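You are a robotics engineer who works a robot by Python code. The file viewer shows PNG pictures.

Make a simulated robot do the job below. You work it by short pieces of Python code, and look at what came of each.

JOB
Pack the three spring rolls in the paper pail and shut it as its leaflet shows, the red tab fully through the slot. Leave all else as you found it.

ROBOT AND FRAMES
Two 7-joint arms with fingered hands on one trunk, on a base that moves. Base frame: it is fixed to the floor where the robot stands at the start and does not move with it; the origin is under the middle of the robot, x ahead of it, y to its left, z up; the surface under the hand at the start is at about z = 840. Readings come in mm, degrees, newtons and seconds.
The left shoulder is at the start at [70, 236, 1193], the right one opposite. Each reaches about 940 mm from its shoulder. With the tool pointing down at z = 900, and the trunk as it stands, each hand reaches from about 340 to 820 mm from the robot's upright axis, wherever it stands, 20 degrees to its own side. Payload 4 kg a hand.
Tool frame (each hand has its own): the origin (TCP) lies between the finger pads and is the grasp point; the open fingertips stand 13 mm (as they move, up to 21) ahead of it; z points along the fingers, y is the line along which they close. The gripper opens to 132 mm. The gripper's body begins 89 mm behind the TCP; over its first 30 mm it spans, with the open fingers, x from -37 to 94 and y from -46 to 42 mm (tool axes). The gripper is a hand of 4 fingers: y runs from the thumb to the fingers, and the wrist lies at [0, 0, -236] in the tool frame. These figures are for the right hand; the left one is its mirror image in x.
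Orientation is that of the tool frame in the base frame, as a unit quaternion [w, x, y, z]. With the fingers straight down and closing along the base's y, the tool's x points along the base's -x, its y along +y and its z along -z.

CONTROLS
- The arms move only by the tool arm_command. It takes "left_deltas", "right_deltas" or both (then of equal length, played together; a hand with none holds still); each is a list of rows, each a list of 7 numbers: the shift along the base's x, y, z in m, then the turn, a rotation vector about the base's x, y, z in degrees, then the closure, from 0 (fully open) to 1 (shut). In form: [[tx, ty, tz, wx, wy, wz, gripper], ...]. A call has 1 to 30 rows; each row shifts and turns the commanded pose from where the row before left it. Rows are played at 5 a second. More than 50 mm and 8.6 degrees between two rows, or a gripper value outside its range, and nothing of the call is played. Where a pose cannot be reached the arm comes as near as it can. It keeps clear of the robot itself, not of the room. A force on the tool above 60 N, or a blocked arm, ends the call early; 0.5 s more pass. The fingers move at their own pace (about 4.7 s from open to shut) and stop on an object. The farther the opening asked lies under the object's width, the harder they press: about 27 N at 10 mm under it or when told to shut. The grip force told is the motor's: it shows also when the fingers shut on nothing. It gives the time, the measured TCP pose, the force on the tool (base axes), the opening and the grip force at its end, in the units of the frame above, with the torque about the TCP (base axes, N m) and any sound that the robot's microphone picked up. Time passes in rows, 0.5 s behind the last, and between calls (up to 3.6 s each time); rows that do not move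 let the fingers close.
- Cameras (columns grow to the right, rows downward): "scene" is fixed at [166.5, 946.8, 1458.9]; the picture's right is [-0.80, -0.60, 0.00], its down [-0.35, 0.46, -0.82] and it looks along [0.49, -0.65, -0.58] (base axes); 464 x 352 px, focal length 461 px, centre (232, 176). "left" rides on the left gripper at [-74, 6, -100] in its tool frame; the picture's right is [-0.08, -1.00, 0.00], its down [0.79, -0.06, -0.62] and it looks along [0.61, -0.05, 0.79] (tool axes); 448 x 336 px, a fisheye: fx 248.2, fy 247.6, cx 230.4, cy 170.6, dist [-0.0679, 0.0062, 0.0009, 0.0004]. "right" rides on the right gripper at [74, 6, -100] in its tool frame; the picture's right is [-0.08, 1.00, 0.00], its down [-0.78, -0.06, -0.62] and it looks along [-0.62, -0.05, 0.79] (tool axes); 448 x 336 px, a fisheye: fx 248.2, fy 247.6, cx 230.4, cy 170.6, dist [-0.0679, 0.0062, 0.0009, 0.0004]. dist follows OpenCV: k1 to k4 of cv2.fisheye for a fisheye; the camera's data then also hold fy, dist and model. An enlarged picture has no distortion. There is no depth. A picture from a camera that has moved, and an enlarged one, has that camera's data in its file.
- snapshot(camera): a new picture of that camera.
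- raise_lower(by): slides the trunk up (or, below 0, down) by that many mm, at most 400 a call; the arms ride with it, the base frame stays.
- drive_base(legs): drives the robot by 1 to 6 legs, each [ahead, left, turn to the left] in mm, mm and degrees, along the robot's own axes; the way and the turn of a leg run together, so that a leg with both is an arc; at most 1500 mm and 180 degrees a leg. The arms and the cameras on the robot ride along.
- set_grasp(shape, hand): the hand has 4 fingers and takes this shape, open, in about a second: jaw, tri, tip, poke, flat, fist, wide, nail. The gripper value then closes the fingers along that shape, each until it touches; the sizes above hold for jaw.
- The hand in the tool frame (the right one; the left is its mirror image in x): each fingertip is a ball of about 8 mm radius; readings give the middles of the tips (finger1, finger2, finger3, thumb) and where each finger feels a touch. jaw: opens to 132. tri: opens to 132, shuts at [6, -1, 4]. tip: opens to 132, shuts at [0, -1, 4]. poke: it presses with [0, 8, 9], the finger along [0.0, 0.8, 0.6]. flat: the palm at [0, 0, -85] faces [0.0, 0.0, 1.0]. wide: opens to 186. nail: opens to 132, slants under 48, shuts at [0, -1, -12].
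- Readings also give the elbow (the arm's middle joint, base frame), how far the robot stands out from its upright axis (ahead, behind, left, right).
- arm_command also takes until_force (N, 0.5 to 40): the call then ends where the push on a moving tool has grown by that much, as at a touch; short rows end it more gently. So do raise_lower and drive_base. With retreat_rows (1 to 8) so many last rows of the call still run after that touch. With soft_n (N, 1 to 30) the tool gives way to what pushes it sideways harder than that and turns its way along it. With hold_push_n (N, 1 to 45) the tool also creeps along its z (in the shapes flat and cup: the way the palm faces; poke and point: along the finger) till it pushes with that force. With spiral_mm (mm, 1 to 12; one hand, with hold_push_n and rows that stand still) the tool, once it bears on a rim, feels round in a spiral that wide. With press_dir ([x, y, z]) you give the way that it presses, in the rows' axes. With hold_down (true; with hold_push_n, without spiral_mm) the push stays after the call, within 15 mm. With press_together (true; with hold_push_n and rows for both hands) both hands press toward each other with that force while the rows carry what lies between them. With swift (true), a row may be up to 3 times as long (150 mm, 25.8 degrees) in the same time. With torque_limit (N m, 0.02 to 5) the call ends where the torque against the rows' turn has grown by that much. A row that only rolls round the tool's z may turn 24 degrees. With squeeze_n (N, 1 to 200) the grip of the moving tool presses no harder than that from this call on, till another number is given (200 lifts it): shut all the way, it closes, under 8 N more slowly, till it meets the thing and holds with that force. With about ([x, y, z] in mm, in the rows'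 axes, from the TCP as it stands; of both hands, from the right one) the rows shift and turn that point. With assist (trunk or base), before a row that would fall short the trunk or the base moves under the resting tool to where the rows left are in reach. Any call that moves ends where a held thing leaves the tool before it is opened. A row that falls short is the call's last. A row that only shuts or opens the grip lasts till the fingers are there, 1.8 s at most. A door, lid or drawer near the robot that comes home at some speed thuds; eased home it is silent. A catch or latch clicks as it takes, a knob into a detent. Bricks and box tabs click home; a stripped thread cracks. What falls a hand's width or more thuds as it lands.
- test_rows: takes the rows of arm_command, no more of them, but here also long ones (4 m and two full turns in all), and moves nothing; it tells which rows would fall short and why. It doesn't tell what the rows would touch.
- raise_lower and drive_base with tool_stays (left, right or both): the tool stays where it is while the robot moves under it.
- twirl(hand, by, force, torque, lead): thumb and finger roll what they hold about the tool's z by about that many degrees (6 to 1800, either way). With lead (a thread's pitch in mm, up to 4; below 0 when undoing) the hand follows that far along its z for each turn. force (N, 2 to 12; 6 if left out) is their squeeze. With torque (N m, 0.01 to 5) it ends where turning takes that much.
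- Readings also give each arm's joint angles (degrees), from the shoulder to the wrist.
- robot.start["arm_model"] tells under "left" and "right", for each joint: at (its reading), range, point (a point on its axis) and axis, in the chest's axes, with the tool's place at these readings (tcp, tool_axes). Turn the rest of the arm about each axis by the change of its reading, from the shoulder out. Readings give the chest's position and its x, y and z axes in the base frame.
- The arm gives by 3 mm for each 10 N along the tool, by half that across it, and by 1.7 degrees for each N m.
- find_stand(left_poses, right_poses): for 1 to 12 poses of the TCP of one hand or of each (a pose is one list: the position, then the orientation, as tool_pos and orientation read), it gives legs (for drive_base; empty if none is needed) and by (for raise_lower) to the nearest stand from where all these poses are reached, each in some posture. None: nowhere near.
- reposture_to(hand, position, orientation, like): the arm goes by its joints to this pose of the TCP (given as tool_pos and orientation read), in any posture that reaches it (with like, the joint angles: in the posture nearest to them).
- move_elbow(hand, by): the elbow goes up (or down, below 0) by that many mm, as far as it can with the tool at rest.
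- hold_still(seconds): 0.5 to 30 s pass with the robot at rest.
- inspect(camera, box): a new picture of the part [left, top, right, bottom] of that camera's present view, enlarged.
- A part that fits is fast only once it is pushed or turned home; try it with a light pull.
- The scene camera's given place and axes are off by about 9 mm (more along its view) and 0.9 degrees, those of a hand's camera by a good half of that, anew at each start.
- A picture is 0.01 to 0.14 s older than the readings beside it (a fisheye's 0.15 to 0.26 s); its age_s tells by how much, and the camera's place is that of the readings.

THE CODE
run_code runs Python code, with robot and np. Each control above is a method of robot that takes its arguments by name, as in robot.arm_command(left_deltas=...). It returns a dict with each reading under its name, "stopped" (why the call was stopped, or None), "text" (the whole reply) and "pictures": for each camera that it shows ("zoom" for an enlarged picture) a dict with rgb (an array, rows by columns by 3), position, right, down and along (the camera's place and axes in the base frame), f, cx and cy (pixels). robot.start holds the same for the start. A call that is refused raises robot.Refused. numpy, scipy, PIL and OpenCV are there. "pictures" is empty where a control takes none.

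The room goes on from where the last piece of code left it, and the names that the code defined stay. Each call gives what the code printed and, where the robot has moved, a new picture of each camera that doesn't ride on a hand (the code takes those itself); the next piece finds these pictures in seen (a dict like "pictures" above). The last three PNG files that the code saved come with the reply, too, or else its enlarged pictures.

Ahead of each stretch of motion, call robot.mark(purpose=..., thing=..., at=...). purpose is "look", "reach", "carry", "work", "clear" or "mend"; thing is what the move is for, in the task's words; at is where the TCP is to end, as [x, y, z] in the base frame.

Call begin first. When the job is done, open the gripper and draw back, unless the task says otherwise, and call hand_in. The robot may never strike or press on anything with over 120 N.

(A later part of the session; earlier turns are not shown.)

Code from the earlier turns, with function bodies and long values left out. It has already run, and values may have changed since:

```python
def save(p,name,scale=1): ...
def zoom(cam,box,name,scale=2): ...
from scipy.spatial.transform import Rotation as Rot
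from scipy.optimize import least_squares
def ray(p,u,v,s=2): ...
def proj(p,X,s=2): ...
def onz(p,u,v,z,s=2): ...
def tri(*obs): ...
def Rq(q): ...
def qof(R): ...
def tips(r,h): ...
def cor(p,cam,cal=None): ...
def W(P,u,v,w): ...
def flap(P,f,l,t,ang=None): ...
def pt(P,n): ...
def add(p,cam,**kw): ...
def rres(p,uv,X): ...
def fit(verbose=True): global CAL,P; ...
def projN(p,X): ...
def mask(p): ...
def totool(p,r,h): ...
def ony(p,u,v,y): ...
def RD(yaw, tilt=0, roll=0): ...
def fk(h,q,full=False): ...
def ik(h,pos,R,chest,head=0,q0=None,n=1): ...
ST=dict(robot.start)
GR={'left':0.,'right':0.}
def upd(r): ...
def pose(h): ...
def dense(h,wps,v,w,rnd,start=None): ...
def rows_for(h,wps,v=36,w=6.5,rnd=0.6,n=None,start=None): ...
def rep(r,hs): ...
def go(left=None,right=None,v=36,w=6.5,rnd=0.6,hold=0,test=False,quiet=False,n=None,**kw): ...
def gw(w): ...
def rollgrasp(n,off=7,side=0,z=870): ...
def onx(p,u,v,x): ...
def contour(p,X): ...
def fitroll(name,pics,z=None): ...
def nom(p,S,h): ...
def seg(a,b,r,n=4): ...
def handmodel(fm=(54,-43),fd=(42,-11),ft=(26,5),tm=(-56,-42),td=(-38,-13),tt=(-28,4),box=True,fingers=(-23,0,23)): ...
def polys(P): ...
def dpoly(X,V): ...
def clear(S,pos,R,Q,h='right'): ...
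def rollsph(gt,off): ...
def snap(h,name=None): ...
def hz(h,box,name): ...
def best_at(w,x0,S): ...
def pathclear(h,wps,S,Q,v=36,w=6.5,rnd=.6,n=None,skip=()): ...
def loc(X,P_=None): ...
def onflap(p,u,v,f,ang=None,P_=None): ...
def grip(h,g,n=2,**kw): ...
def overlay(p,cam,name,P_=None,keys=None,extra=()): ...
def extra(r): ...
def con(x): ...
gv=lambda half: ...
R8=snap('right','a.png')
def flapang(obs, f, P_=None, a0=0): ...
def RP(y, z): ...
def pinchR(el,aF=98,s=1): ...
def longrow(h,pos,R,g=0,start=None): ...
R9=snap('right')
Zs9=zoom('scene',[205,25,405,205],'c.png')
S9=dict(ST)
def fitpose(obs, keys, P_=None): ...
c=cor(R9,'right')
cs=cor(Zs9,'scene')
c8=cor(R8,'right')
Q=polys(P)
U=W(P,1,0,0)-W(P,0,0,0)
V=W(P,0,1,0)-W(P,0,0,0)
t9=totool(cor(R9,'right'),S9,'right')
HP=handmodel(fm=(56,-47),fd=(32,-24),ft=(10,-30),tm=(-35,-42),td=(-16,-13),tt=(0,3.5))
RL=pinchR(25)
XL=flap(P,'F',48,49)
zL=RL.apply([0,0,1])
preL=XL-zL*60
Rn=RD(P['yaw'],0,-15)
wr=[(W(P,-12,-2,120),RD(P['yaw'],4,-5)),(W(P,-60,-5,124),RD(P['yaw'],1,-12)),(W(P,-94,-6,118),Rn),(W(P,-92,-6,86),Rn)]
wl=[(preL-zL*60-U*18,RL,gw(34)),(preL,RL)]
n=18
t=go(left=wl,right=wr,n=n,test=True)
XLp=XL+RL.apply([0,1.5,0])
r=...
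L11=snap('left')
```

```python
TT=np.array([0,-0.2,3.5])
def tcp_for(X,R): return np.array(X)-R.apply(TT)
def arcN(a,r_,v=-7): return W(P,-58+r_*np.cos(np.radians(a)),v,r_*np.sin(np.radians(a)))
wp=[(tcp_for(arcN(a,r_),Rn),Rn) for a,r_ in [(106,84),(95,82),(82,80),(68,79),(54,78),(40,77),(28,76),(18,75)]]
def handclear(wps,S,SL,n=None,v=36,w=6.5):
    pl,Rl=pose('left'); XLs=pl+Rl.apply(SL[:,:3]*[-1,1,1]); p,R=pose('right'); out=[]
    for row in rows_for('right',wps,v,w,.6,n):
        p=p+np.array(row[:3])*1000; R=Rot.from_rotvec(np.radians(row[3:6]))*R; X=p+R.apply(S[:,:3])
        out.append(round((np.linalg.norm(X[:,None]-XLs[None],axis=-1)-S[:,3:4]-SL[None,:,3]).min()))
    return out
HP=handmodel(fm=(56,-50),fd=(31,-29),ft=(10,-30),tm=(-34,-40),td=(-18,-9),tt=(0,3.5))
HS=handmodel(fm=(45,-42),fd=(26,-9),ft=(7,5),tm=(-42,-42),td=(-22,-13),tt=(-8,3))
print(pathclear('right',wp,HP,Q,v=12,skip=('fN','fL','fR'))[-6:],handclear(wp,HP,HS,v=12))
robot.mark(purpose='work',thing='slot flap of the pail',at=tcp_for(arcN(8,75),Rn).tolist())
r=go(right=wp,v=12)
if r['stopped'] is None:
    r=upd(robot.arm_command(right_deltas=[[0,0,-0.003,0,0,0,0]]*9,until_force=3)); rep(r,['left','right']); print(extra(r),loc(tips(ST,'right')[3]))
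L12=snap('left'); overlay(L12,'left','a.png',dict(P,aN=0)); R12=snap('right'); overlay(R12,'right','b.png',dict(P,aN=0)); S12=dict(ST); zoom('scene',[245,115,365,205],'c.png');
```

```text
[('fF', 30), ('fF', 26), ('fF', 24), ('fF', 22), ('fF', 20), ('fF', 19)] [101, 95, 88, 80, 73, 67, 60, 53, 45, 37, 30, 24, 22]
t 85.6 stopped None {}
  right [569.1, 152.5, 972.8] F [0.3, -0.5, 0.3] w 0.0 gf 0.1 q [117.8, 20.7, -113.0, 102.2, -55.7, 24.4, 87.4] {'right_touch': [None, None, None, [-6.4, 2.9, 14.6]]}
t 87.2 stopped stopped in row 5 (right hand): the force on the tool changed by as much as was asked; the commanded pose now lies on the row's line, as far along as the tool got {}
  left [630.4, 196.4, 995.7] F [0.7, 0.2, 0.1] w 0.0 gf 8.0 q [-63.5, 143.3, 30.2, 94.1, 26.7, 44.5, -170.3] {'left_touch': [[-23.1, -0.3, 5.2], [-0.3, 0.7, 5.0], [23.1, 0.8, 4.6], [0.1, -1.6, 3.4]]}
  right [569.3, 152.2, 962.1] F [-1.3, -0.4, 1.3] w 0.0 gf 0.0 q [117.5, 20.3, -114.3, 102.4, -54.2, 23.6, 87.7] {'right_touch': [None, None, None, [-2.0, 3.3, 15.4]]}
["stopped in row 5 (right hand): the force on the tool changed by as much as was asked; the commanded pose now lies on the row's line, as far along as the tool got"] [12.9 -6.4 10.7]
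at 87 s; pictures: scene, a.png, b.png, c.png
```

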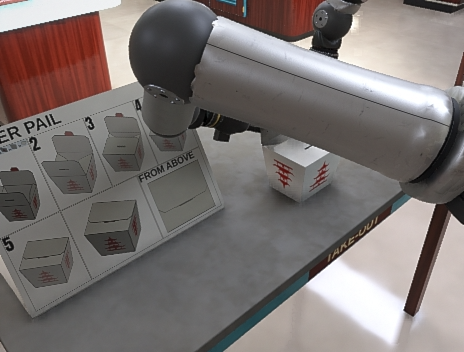

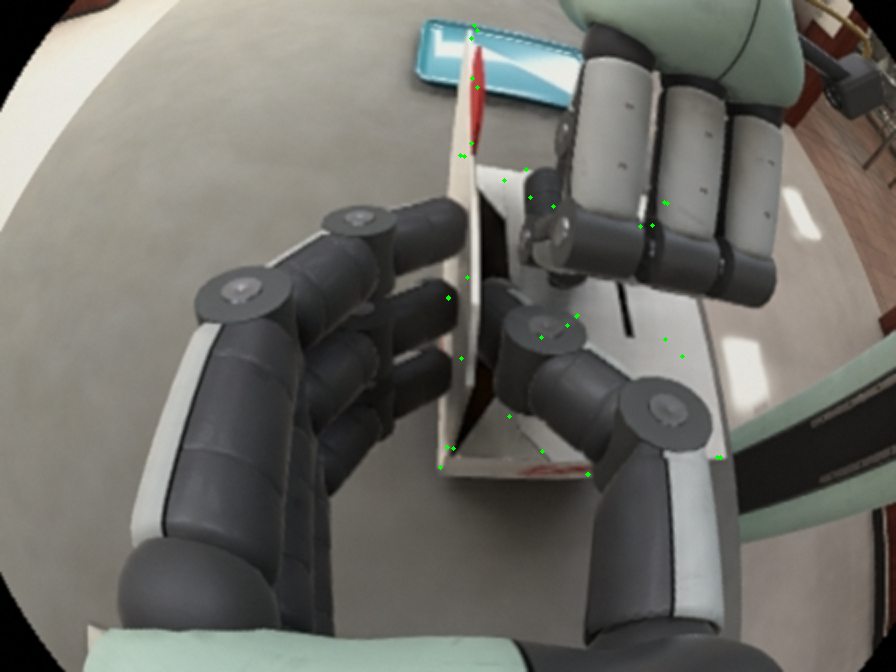

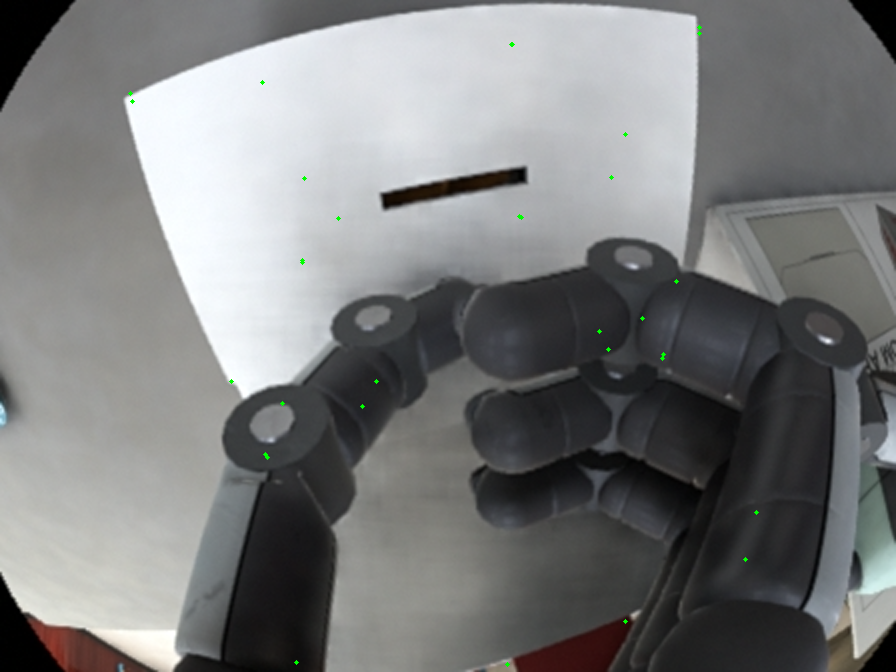

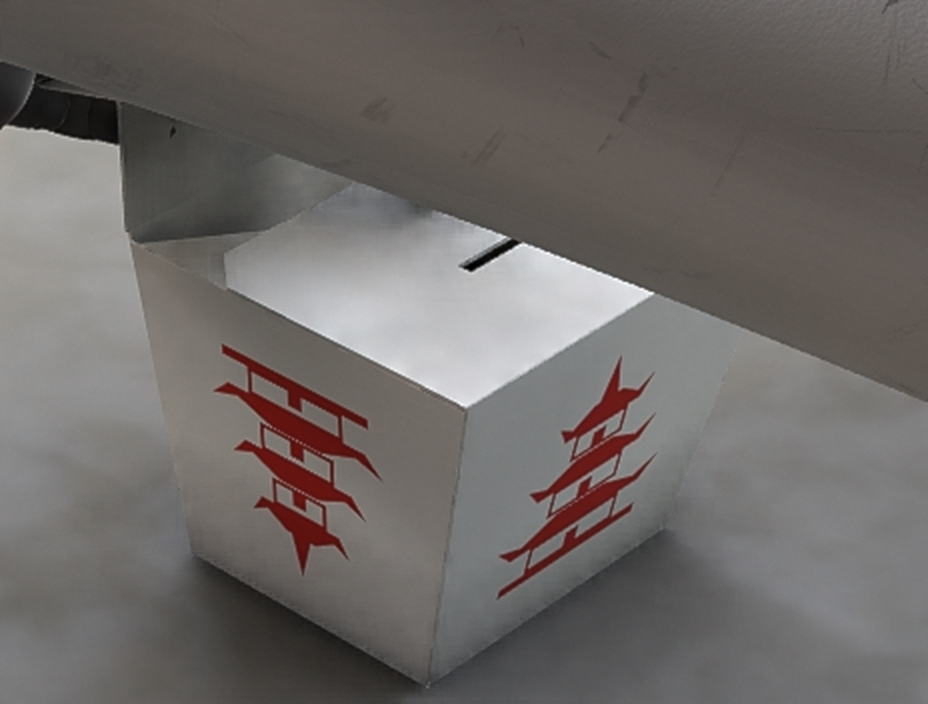

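```python
c=cor(R12,'right'); zt=P['z0']+P['h']+1
print('slot',[loc(onz(c,*uv,zt)) for uv in [(380,194),(383,210),(526,167),(527,183)]],'hinge',[loc(onz(c,*uv,zt)) for uv in [(124,98),(697,16)]])
cl=cor(L12,'left'); print('slot L end (both cams)',loc(tri((c,526,167),(cl,635,337))[0]),loc(tri((c,527,183),(cl,626,337))[0]),tri((c,697,16),(cl,724,459)))
r=upd(robot.hold_still(seconds=2)); print(r['right_mean force'])
P['aF']=96.8
Rt=RD(P['yaw'],0,-5); vt=-4
def tabarc(th,r_=15.5,v=vt,P_=None):
    P_=P_ or P; root=flap(P_,'F',P_['LF'],v); return root+r_*(flap(P_,'F',1,0,P_['aF']-th)-flap(P_,'F',0,0))
wp=[(tcp_for(W(P,8,-7,50),Rn),Rn),(tcp_for(W(P,14,-6,112),Rn),Rn),(tcp_for(W(P,55,vt,118),Rt),Rt),(tcp_for(W(P,86,vt,114),Rt),Rt),(tcp_for(W(P,85,vt,92),Rt),Rt)]
print(pathclear('right',wp,HP,polys(P),v=18,skip=('fN','fL','fR')),handclear(wp,HP,HS,v=18))
t=go(right=wp,v=18,test=True)
if 'every row' in t['text']:
    robot.mark(purpose='reach',thing='red tab',at=wp[-1][0].tolist())
    r=go(right=wp,v=18,hold=1); print(extra(r),loc(tips(ST,'right')[3]))
    L13=snap('left'); overlay(L13,'left','a.png',dict(P,aN=45)); R13=snap('right'); overlay(R13,'right','b.png',dict(P,aN=45)); S13=dict(ST); Zs13=zoom('scene',[245,115,365,205],'c.png');
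```

```text
slot [array([-18. , -18.6,   1. ]), array([-14. , -18.5,   1. ]), array([-18.9,  16.4,   1. ]), array([-14.6,  16.6,   1. ])] hinge [array([-57.4, -71.6,   1. ]), array([-61.1,  68.7,   1. ])]
slot L end (both cams) [-19.1  17.7  -0.3] [-14.7  18.   -0.7] (array([512.4, 243.7, 946.4]), [0.1, 0.1])
[-0.46, 0.11, 0.84]
[('fF', 16), ('fF', 17), ('fF', 20), ('fF', 22), ('fF', 24), ('tab', 26), ('tab', 27), ('tab', 28), ('tab', 29), ('tab', 32), ('tab', 37), ('tab', 42), ('tab', 45), ('tab', 43), ('tab', 36), ('tab', 29), ('tab', 23), ('tab', 17), ('tab', 13), ('tab', 11), ('tab', 9), ('tab', 11), ('tab', 8), ('tab', 7), ('tab', 7), ('tab', 7)] [19, 27, 34, 42, 54, 64, 65, 57, 51, 47, 44, 36, 31]
13 rows: every row is in reach
right fingertips at the last pose, as now bent (base frame): [[619.0, 153.0, 1077.0], [642.0, 149.0, 1077.0], [665.0, 144.0, 1077.0], [641.0, 141.0, 1039.0]]
t 92.4 stopped None {}
  right [642.7, 139.9, 1042.4] F [0.7, 0.1, -0.2] w 0.0 gf 0.1 q [125.5, 3.1, -120.9, 75.0, -65.9, 42.6, 73.3] {}
[] [87.3 -4.3 90.9]
at 92 s; pictures: scene, a.png, b.png, c.png
```

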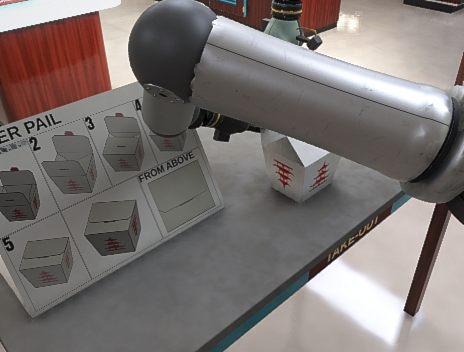

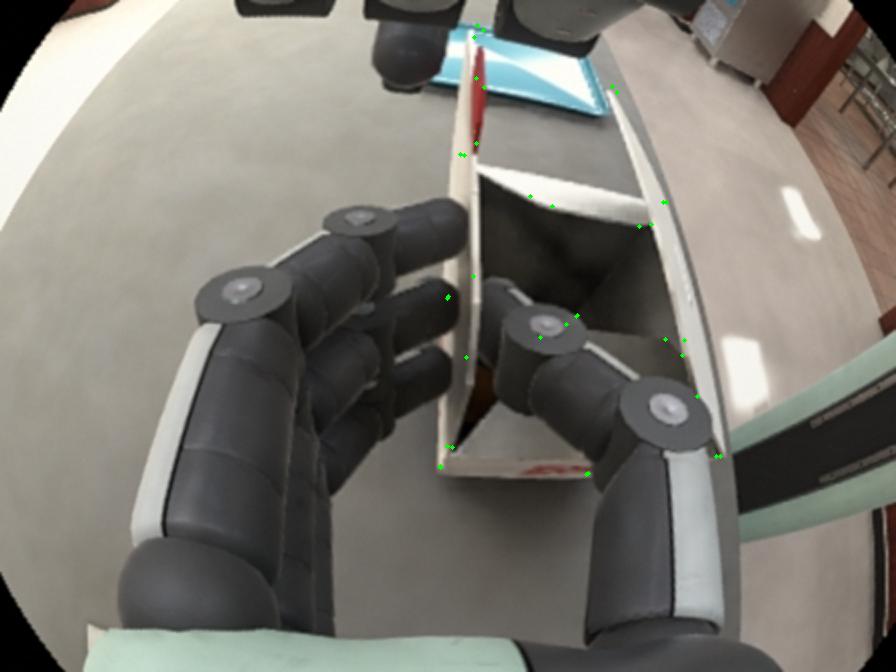

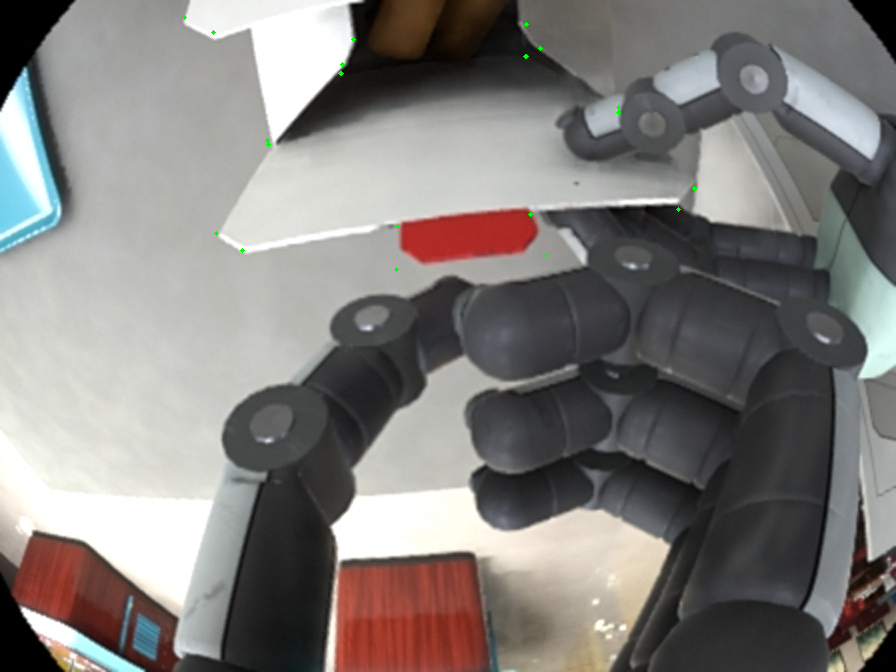

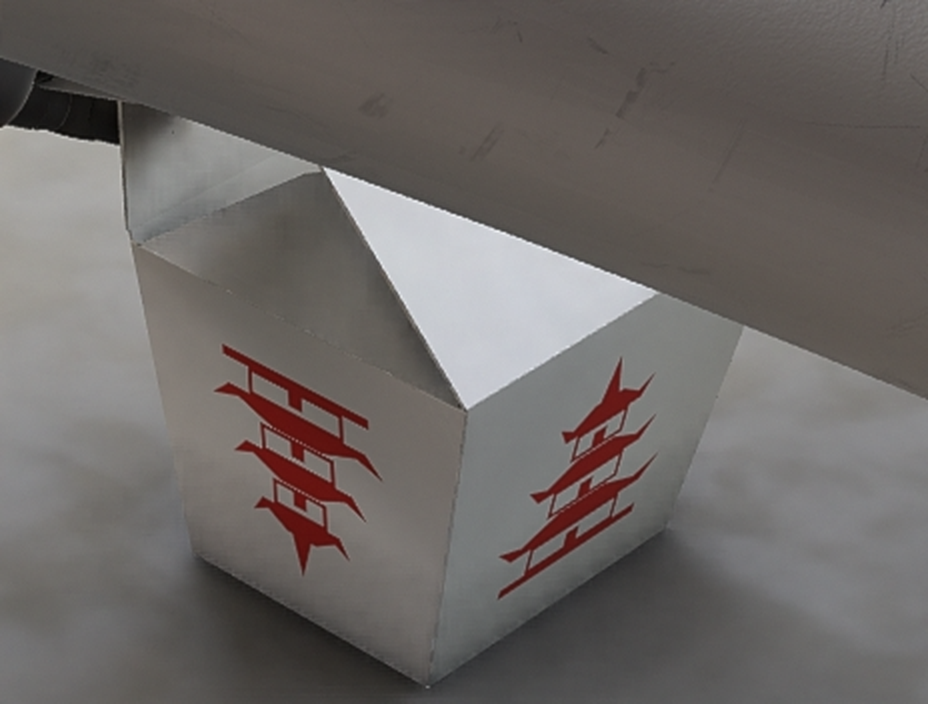

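```python
ZL13=hz('left',[170,0,290,110],'a.png'); ZR13=hz('right',[180,85,290,165],'b.png')
overlay(ZL13,'left','a.png',keys=['tab','fF'],extra=[tips(ST,'right')[3]]); overlay(ZR13,'right','b.png',keys=['tab','fF'],extra=[tips(ST,'right')[3],tips(ST,'left')[3]])
```

```text
at 92 s; pictures: a.png, b.png
```

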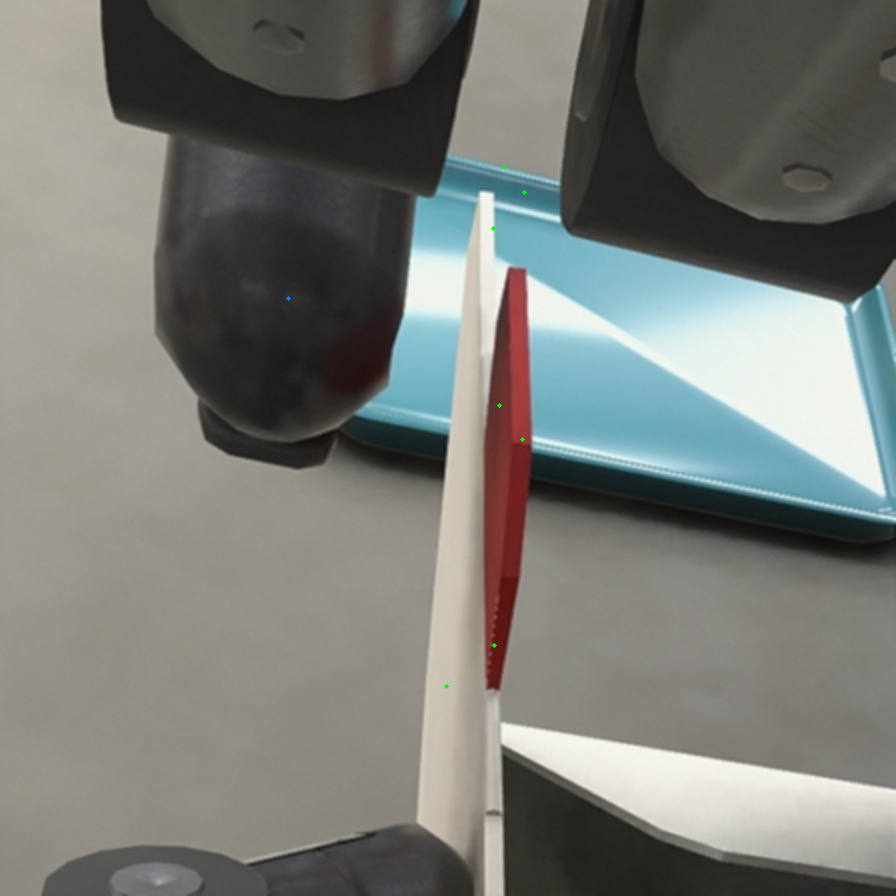

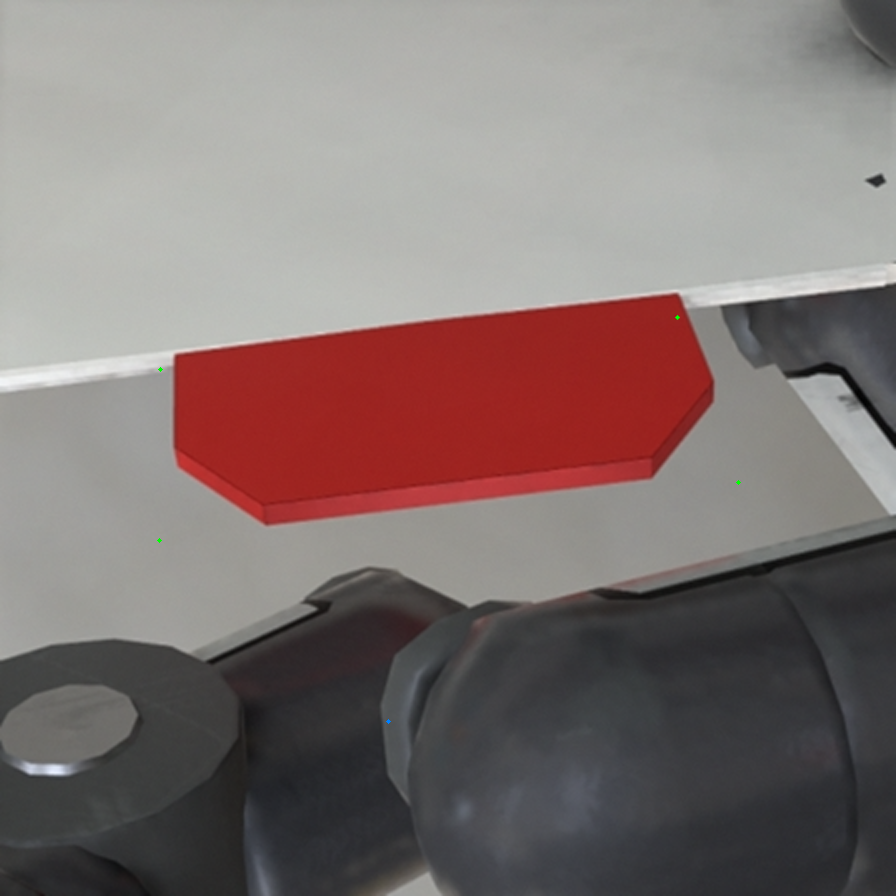

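```python
cl=cor(ZL13,'left'); cr=cor(ZR13,'right')
rootL,e1=tri((cl,500,688),(cr,679,293)); topL,e2=tri((cl,531,444),(cr,650,457)); topR,e3=tri((cl,526,269),(cr,265,505))
print(loc(rootL),e1,loc(topL),e2,loc(topR),e3)
lr=loc(rootL); lm=(loc(topL)+loc(topR))/2; sl=(loc(topL)[0]-loc(topR)[0])/(loc(topL)[1]-loc(topR)[1])
root=W(P,lr[0]+0.6+sl*(vt-lr[1]),vt,lr[2]); print(loc(root))
ea=flap(P,'F',1,0)-flap(P,'F',0,0); eb=flap(P,'F',1,0,P['aF']-90)-flap(P,'F',0,0)
def tabwp(a,b,yw): 
    R=RD(P['yaw']+yw,0,-5); return (tcp_for(root+a*ea+b*eb,R),R)
wp=[tabwp(*x) for x in [(13,-9,0),(16.5,-3.5,0),(17,4,-2),(12.5,10.5,-5),(7,14.5,-8),(-1.4,14.6,-11)]]
print(handclear(wp,HP,HS,v=5))
assert max(e1+e2+e3)<2
robot.mark(purpose='work',thing='red tab',at=tabwp(-8,10.6,-12)[0].tolist())
r=go(right=wp,v=4.5,rnd=.3,hold=1); X=tips(ST,'right')[3]-root; print(extra(r),X@ea,X@eb,X@V)
ZL14=hz('left',[190,10,320,130],'a.png'); ZR14=hz('right',[170,95,300,225],'b.png'); S14=dict(ST)
```

```text
[66.6 17.  76.1] [0.6, 0.6] [68.4 11.8 93.9] [0.4, 0.4] [ 68.9 -10.1  94.3] [0.3, 0.3]
[67.7 -4.  76.1]
[31, 30, 29, 30, 31, 31, 31, 31, 30, 29, 28]
t 95.5 stopped None {}
  right [606.4, 147.4, 1035.5] F [2.7, -6.7, 15.1] w 0.0 gf 0.1 q [124.3, 8.4, -113.9, 85.6, -68.4, 35.0, 90.7] {'right_touch': [None, None, None, [6.0, 5.8, 11.5]]}
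[] 7.373482079284198 17.83332586765307 2.227749651278835
at 95 s; pictures: scene, a.png, b.png
```

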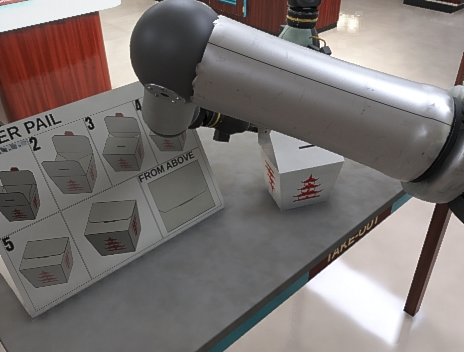

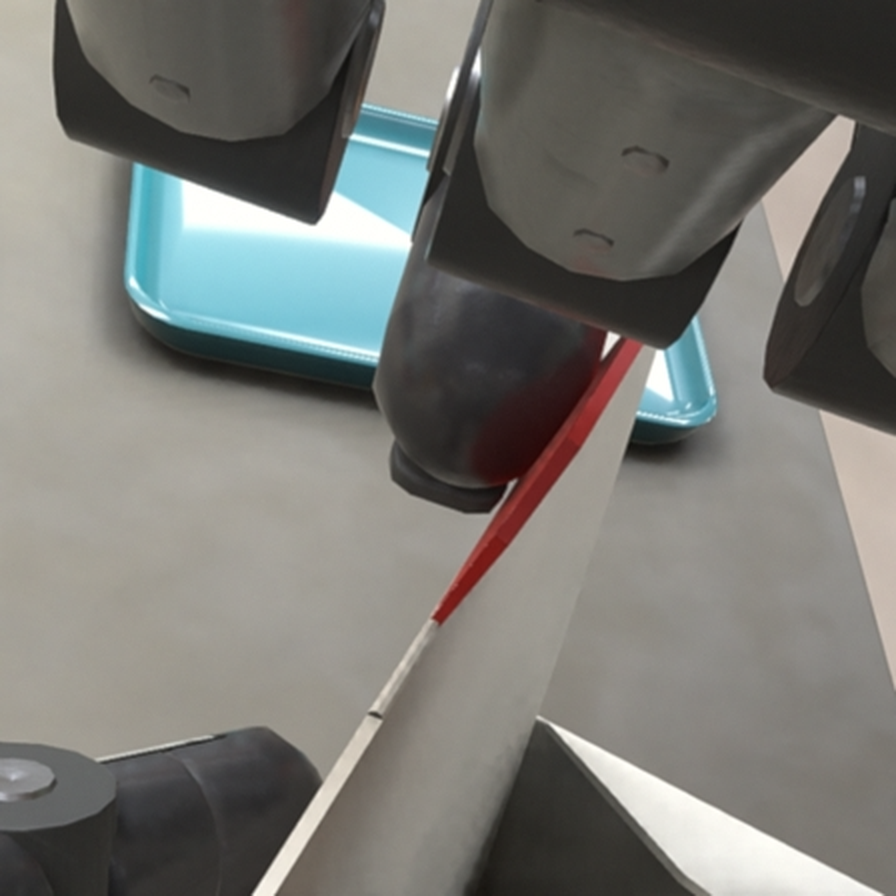

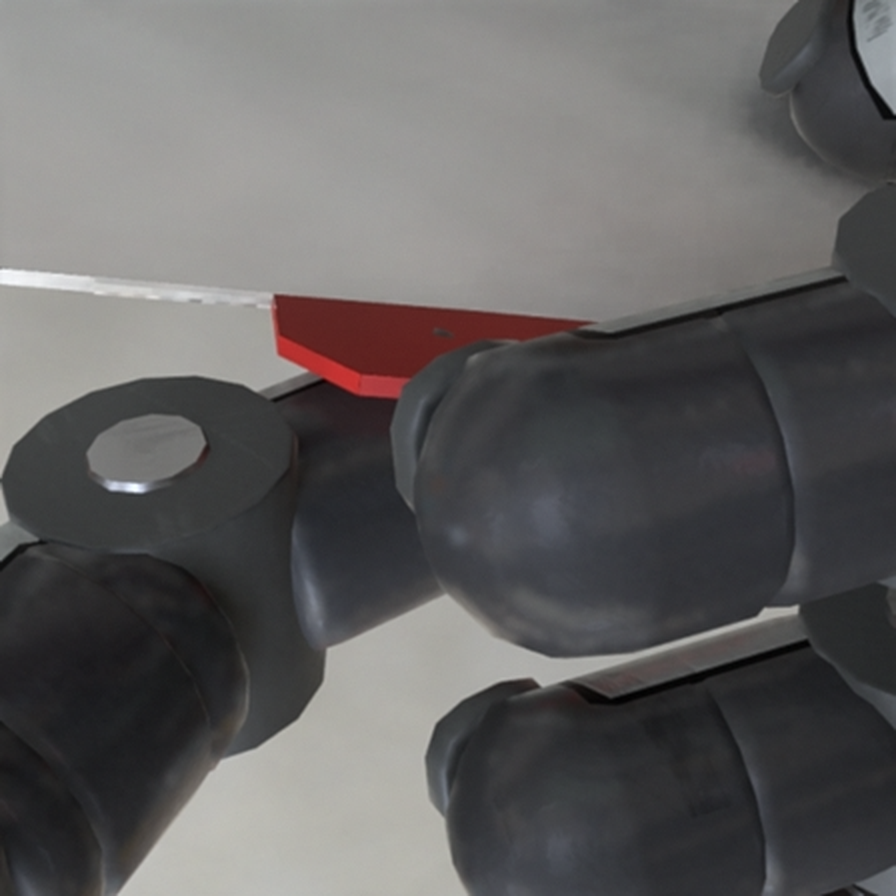

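```python
robot.mark(purpose='mend',thing='red tab',at=(pose('right')[0]+[0,0,4]).tolist())
r=upd(robot.arm_command(right_deltas=[[0,0.001,0.006,0,0,0,0],[0,0.001,0.006,0,0,0,0],[0,0,0,0,0,0,0],[0,0,0,0,0,0,0]])); rep(r,['left','right']); print(extra(r))
L15=snap('left','a.png'); R15=snap('right','b.png'); S15=dict(ST); Zs15=zoom('scene',[245,120,365,215],'c.png');
```

```text
t 96.8 stopped None {}
  left [628.5, 197.1, 996.0] F [-3.5, 1.6, 0.0] w 0.0 gf 8.4 q [-63.6, 143.4, 30.2, 94.1, 26.8, 44.7, -170.5] {'left_mean force': [-3.16, 0.45, -0.22], 'left_touch': [[-21.8, -3.3, 1.4], [1.1, 0.1, 1.7], [23.8, 2.5, 5.3], [-0.8, -2.3, 5.9]]}
  right [608.3, 150.2, 1041.7] F [3.0, -2.1, -0.4] w 0.0 gf 0.1 q [124.9, 7.8, -113.6, 84.9, -69.0, 35.8, 90.3] {'right_mean force': [3.37, -0.53, 0.66], 'right_touch': [None, None, None, [6.9, -2.1, 12.9]]}
[]
at 97 s; pictures: scene, a.png, b.png, c.png
```

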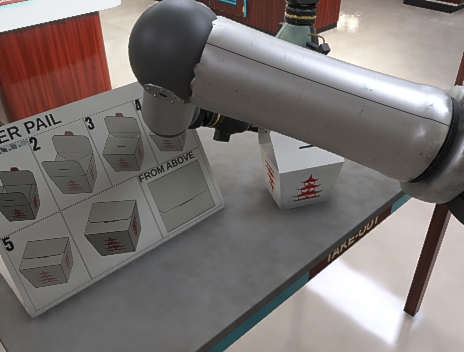

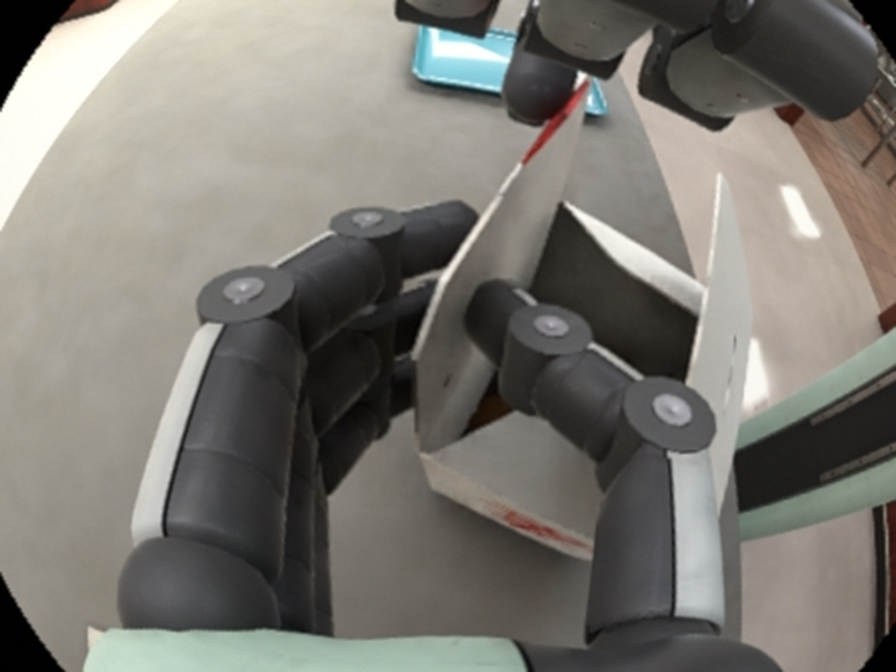

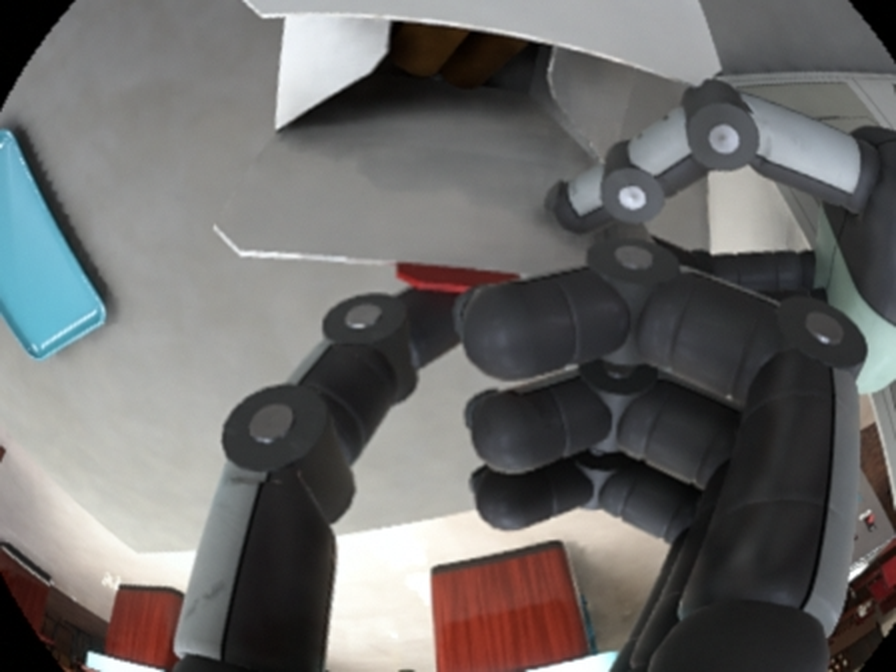

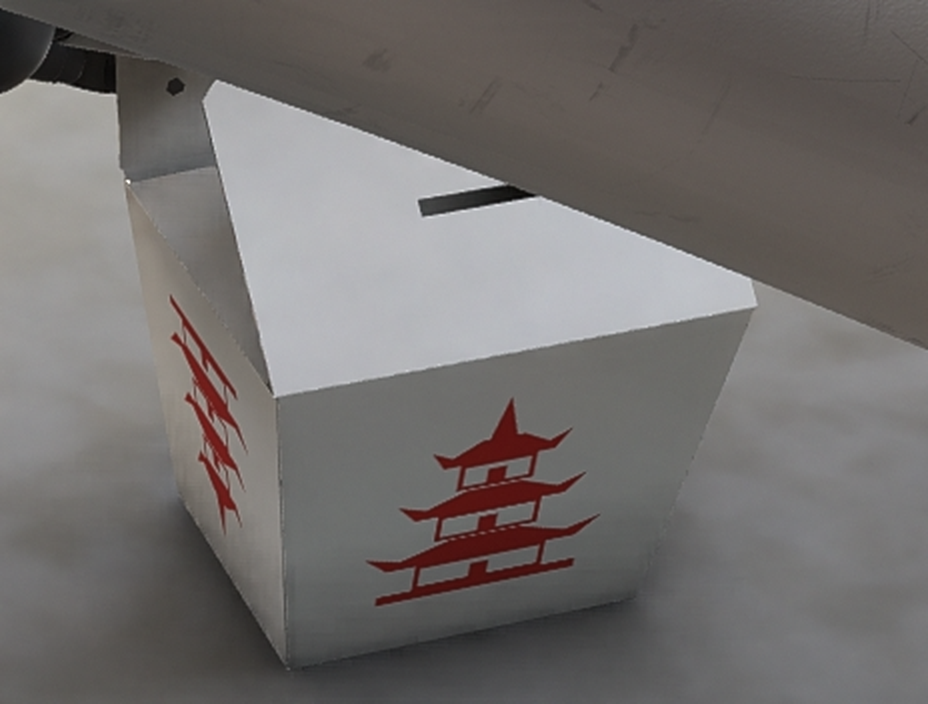

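```python
cs=cor(Zs15,'scene'); cl=cor(L15,'left'); cr=cor(R15,'right')
P2=fitpose([(cs,(288,670),'b_NL'),(cs,(637,596),'b_NR'),(cs,(182,505),'b_FL'),(cs,(273,397),'r_NL'),(cs,(757,307),'r_NR'),(cs,(126,181),'r_FL'),(cl,(563,203),'r_FR'),(cl,(421,455),'r_FL'),(cr,(277,129),'r_FR'),(cr,(240,254),'top_FR'),(cr,(214,228),'cham_FR'),(cl,(441,277),'top_FL'),(cl,(415,357),'cham_FL'),(cs,(219,79),'top_NL'),(cr,(262,16),'top_NR')],['cx','cy','yaw','aN','aF'],dict(P,aN=45,yaw=-35))
ZL15=hz('left',[220,10,330,110],'a.png'); ZR15=hz('right',[170,95,280,195],'b.png')
p,R=pose('right'); print('contact',loc(p+R.apply(ST['right_touch'][3]),P2),'ball',loc(tips(ST,'right')[3],P2),'left tips',[loc(X,P2) for X in tips(ST,'left')]); print(ST['right_ft_torque'],ST['left_ft_torque'],ST['right_fingertips'])
```

```text
{'cx': 546.8, 'cy': 198.9, 'yaw': -36.4, 'aN': 41.7, 'aF': 100.2} [1.4 1.5 1.4 1.9 1.1 3.  3.4 1.2 1.  1.5 1.4 2.1 2.7 5.7 3. ]
contact [71.9 -5.2 80.9] ball [79.2 -6.2 87.5] left tips [array([78.2, 38.9, 67.3]), array([74.4, 44.2, 45. ]), array([70.5, 53. , 23.9]), array([59.3, 39.9, 47.5])]
[-0.03, -0.02, 0.0] [-0.02, -0.12, -0.14] [[22.8, 10.9, -32.8], [-0.4, 10.8, -32.2], [-22.8, 11.2, -33.3], [0.0, -4.2, 6.1]]
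at 97 s; pictures: a.png, b.png
```

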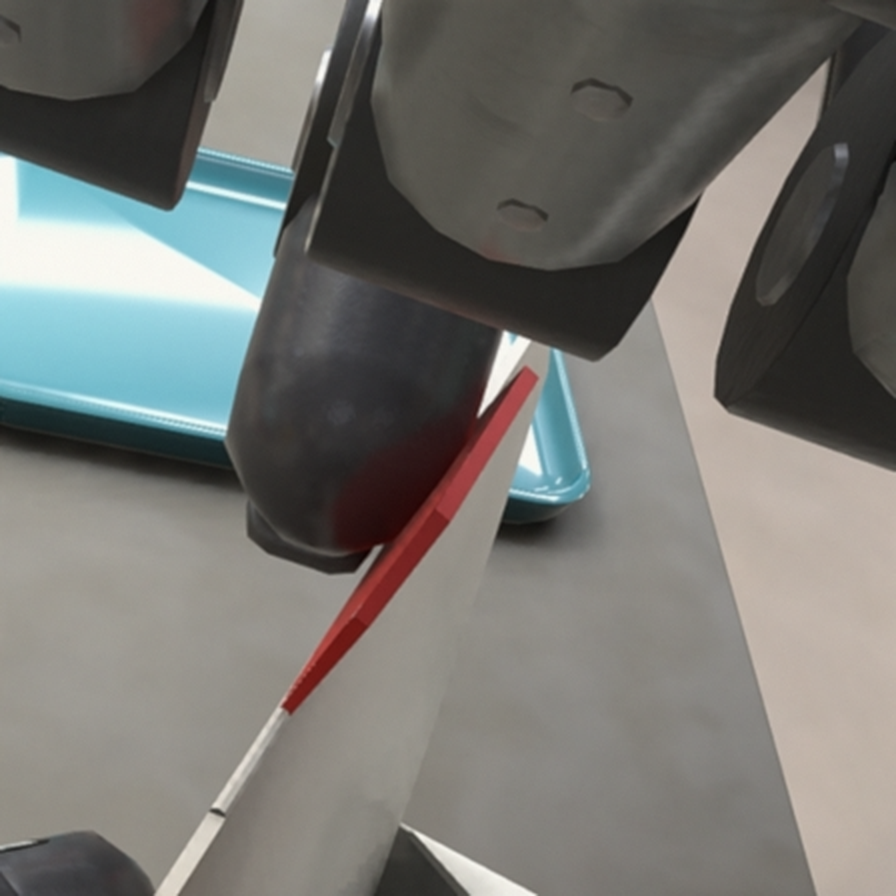

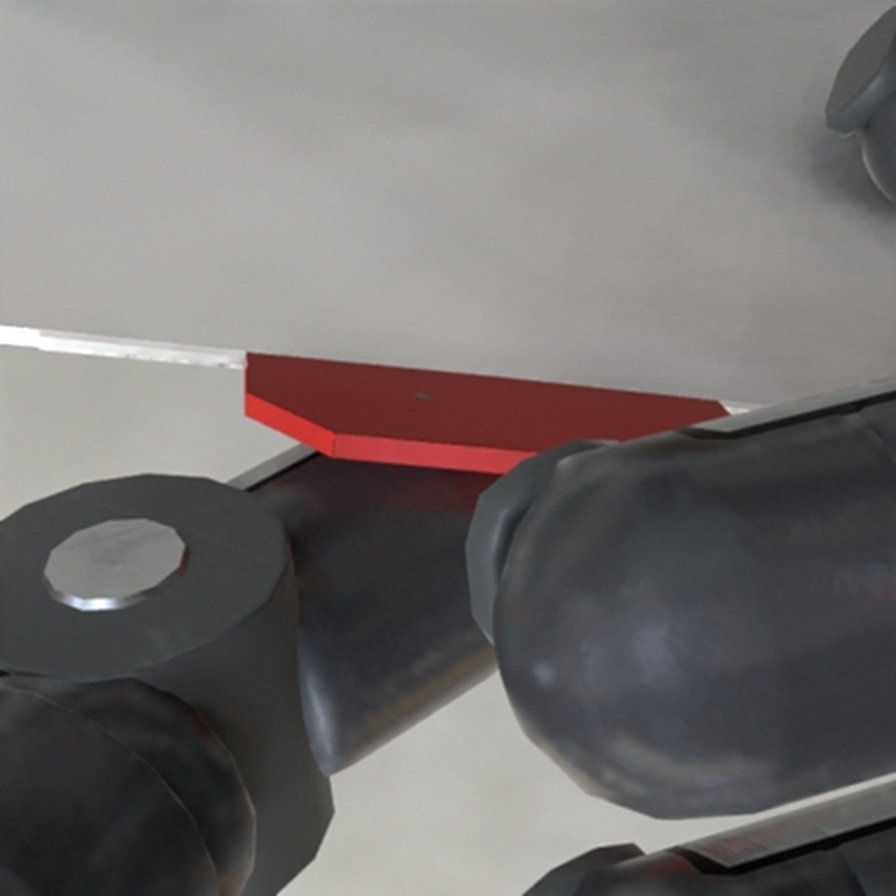

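```python
cl=cor(ZL15,'left'); cr=cor(ZR15,'right')
a,e1=tri((cl,292,714),(cr,719,401)); b,e2=tri((cl,539,376),(cr,336,434)); print(loc(a,P2),e1,loc(b,P2),e2)
def onv(p,u,v,vv,P_):
    o,d=ray(p,u,v); o2=loc(o,P_); d2=loc(o+d,P_)-o2; return o2+d2*(vv-o2[1])/d2[1]
def onw(p,u,v,ww,P_): return loc(onz(p,u,v,P_['z0']+P_['h']+ww),P_)
print('root line',onw(cr,247,353,loc(a,P2)[2],P2),onw(cr,719,401,loc(a,P2)[2],P2),'top line',onw(cr,336,434,loc(b,P2)[2],P2),onw(cr,535,453,loc(b,P2)[2],P2))
print('left: ',onw(cl,292,714,loc(a,P2)[2],P2),onw(cl,450,517,loc(b,P2)[2],P2),onw(cl,539,376,loc(b,P2)[2],P2))
print('mark',[onw(cr,422,396,w_,P2) for w_ in (78,80,82,84)])
print(S14['right_fingertips'],S14['right_ft_torque'],S14['left_force'],S14['left_ft_torque'])
```

```text
[71.4 15.  76.5] [1.1, 1.1] [ 66.5 -12.1  94.2] [0.9, 0.9]
root line [ 72.6 -17.1  76.5] [72.6 14.9 76.5] top line [ 67.5 -12.2  94.2] [67.5 -0.6 94.2]
left:  [70.4 15.8 76.5] [65.8 11.1 94.2] [ 65.6 -11.   94.2]
mark [array([73.7, -5.5, 78. ]), array([72.5, -5.8, 80. ]), array([71.4, -6. , 82. ]), array([70.3, -6.3, 84. ])]
[[22.8, 10.9, -32.8], [-0.4, 10.8, -32.2], [-22.8, 11.2, -33.3], [-0.1, 2.7, 2.5]] [0.05, 0.02, 0.01] [-2.0, 2.2, -0.1] [0.04, -0.05, -0.12]
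at 97 s; pictures: none, as the robot has not moved
```

```python
PB=dict(P)
root=W(P2,72.3,-4,76.8); ea=flap(P2,'F',1,0)-flap(P2,'F',0,0); eb=flap(P2,'F',1,0,P2['aF']-90)-flap(P2,'F',0,0)
TT=np.array([0,-2,4.5])
def tabwp(a,b,yw): 
    R=RD(yw,0,-5); return (tcp_for(root+a*ea+b*eb,R),R)
wp=[tabwp(*x) for x in [(16,-6.5,-25),(20.5,-3,-28),(18,5,-32),(12.5,13,-36)]]
print(handclear(wp,HP,HS,v=4))
robot.mark(purpose='work',thing='red tab',at=tabwp(4,16.7,-40)[0].tolist())
r=go(right=wp,v=3.5,rnd=.3,hold=2,until_force=4); X=tips(ST,'right')[3]-root; print(extra(r),X@ea,X@eb)
L16=snap('left','c.png');ZL16=hz('left',[220,10,350,130],'a.png'); ZR16=hz('right',[170,95,280,205],'b.png'); S16=dict(ST)
```

```text
[32, 33, 34, 35, 35, 35, 35, 36, 36]
t 99.4 stopped None {}
  right [595.9, 159.5, 1042.3] F [0.1, 0.1, 1.0] w 0.0 gf 0.0 q [124.7, 8.2, -110.8, 87.8, -70.5, 33.6, 105.9] {'right_mean force': [0.27, 0.28, 0.35], 'right_touch': [None, None, None, [1.7, 2.7, 15.1]]}
[] 11.814995196538554 11.826328923310523
at 100 s; pictures: scene, c.png, a.png, b.png
```

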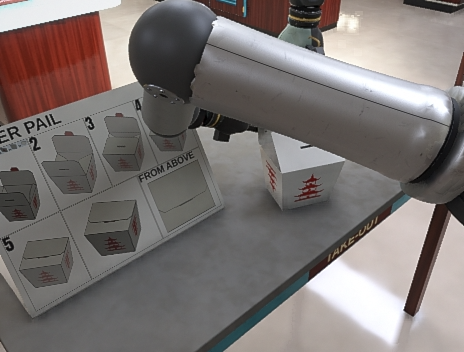

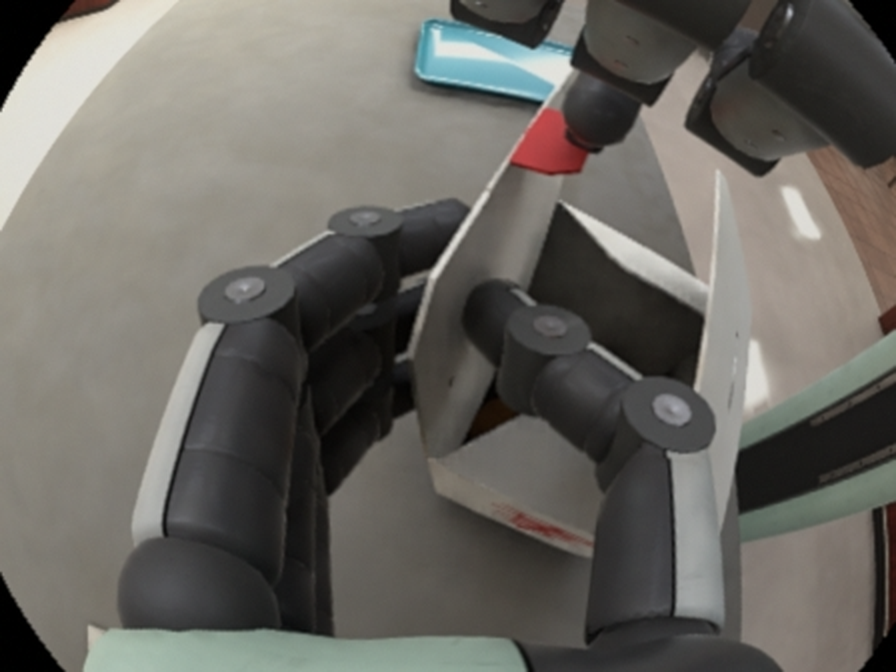

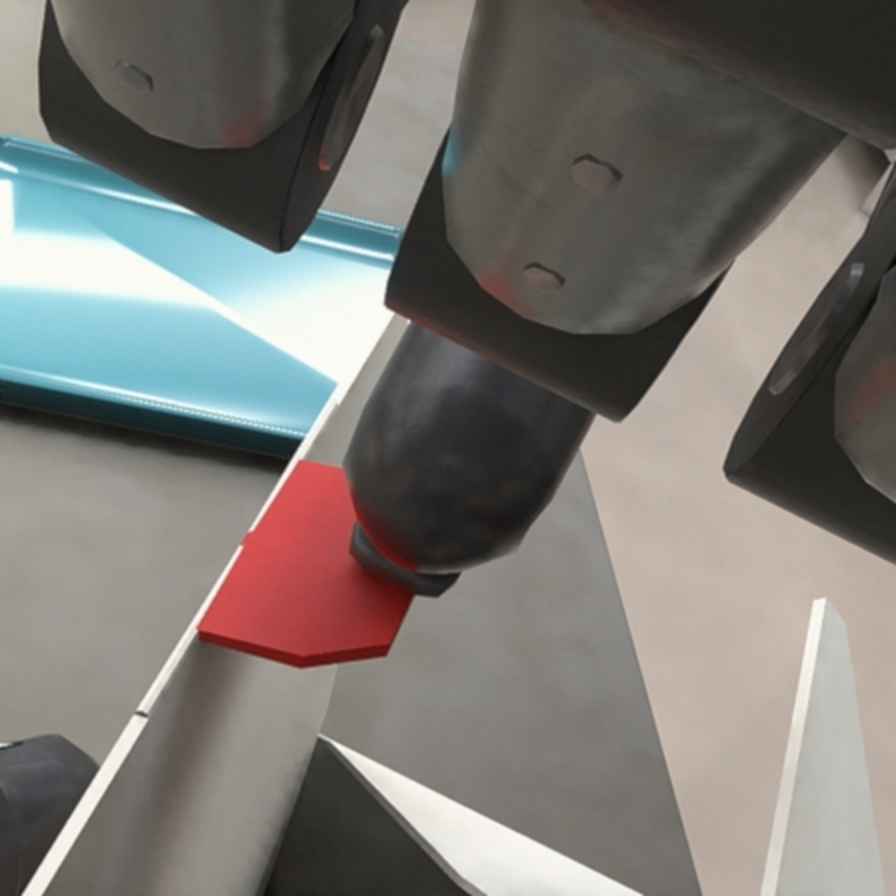

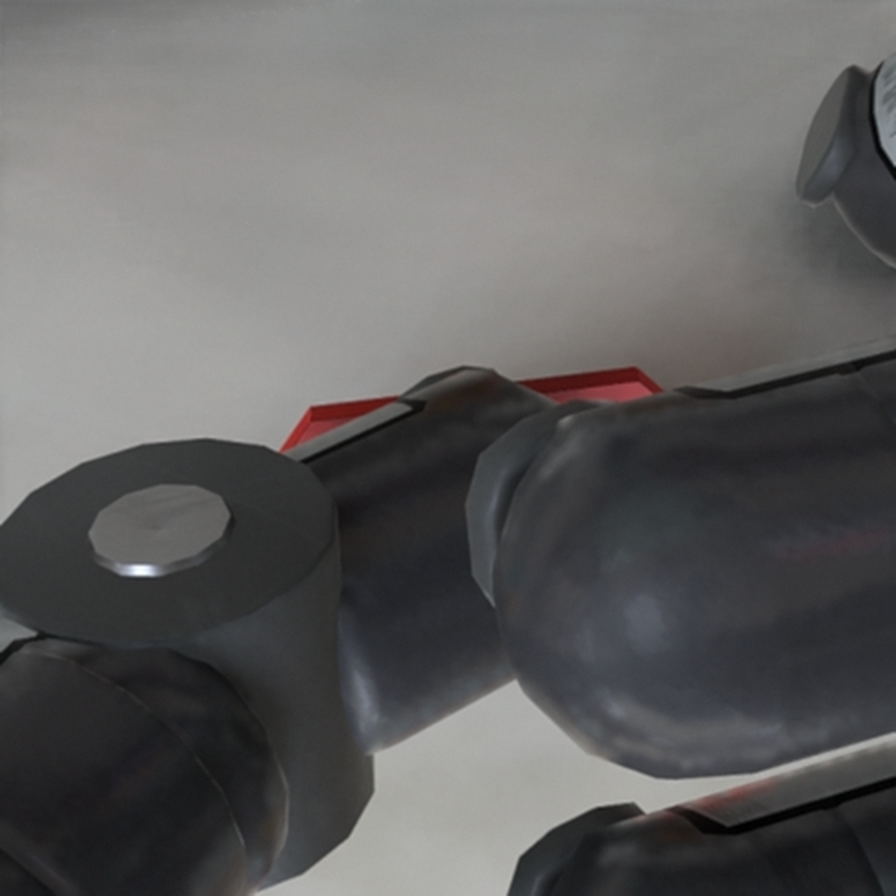

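```python
cl=cor(ZL16,'left'); cr=cor(ZR16,'right')
b,e2=tri((cl,386,652),(cr,640,377)); print('tip L',loc(b,P2),e2)
print('root',onw(cl,198,636,76.8,P2),onw(cl,301,463,76.8,P2),'ball',loc(tips(ST,'right')[3],P2),ST['right_fingertips'][3],proj(cl,tips(ST,'right')[3]))
cl2=cor(L16,'left')
P3=fitpose([(cl2,(561,203),'r_FR'),(cl2,(427,459),'r_FL'),(cl2,(433,272),'top_FL'),(cl2,(411,355),'cham_FL'),(cl,(198,636),lambda P_:flap(P_,'F',78,16)),(cl,(301,463),lambda P_:flap(P_,'F',78,-16))],['cx','cy','yaw','aF'],P2)
```

```text
tip L [59.4 10.5 79.4] [0.7, 0.7]
root [75.5 18.4 76.8] [ 76.7 -13.6  76.8] ball [62.8 -1.7 90.5] [0.1, 0.5, 4.1] [442.4 463.2]
{'cx': 548.1, 'cy': 199.4, 'yaw': -35.5, 'aF': 102.7} [2.4 0.7 0.2 0.8 0.5 0.8]
at 100 s; pictures: none, as the robot has not moved
```

```python
TT=np.array([0,0.3,4.1]); Rt=pose('right')[1]
def ballwp(i,z,u0=76.3,v=-2,P_=None): return (tcp_for(W(P_ or P2,u0-i,v,76.8+z),Rt),Rt)
wp=[ballwp(15.5,11),ballwp(16.8,7.8),ballwp(16,4.5),ballwp(14.3,1.5)]
r=go(right=wp,v=3,rnd=.3,hold=2,until_force=4); print(extra(r),loc(tips(ST,'right')[3],P2))
L17=snap('left','c.png');ZL17=hz('left',[220,25,340,135],'a.png'); ZR17=hz('right',[170,95,280,205],'b.png'); S17=dict(ST)
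```

```text
t 101.3 stopped None {}
  right [594.5, 160.2, 1030.7] F [0.4, -0.3, 0.8] w 0.0 gf 0.0 q [123.5, 8.4, -110.9, 88.6, -69.9, 32.1, 106.6] {'right_mean force': [-0.82, 0.52, 0.38], 'right_touch': [None, None, None, [-6.1, 3.4, 13.8]]}
[] [61.2 -2.5 80.2]
at 101 s; pictures: scene, c.png, a.png, b.png
```

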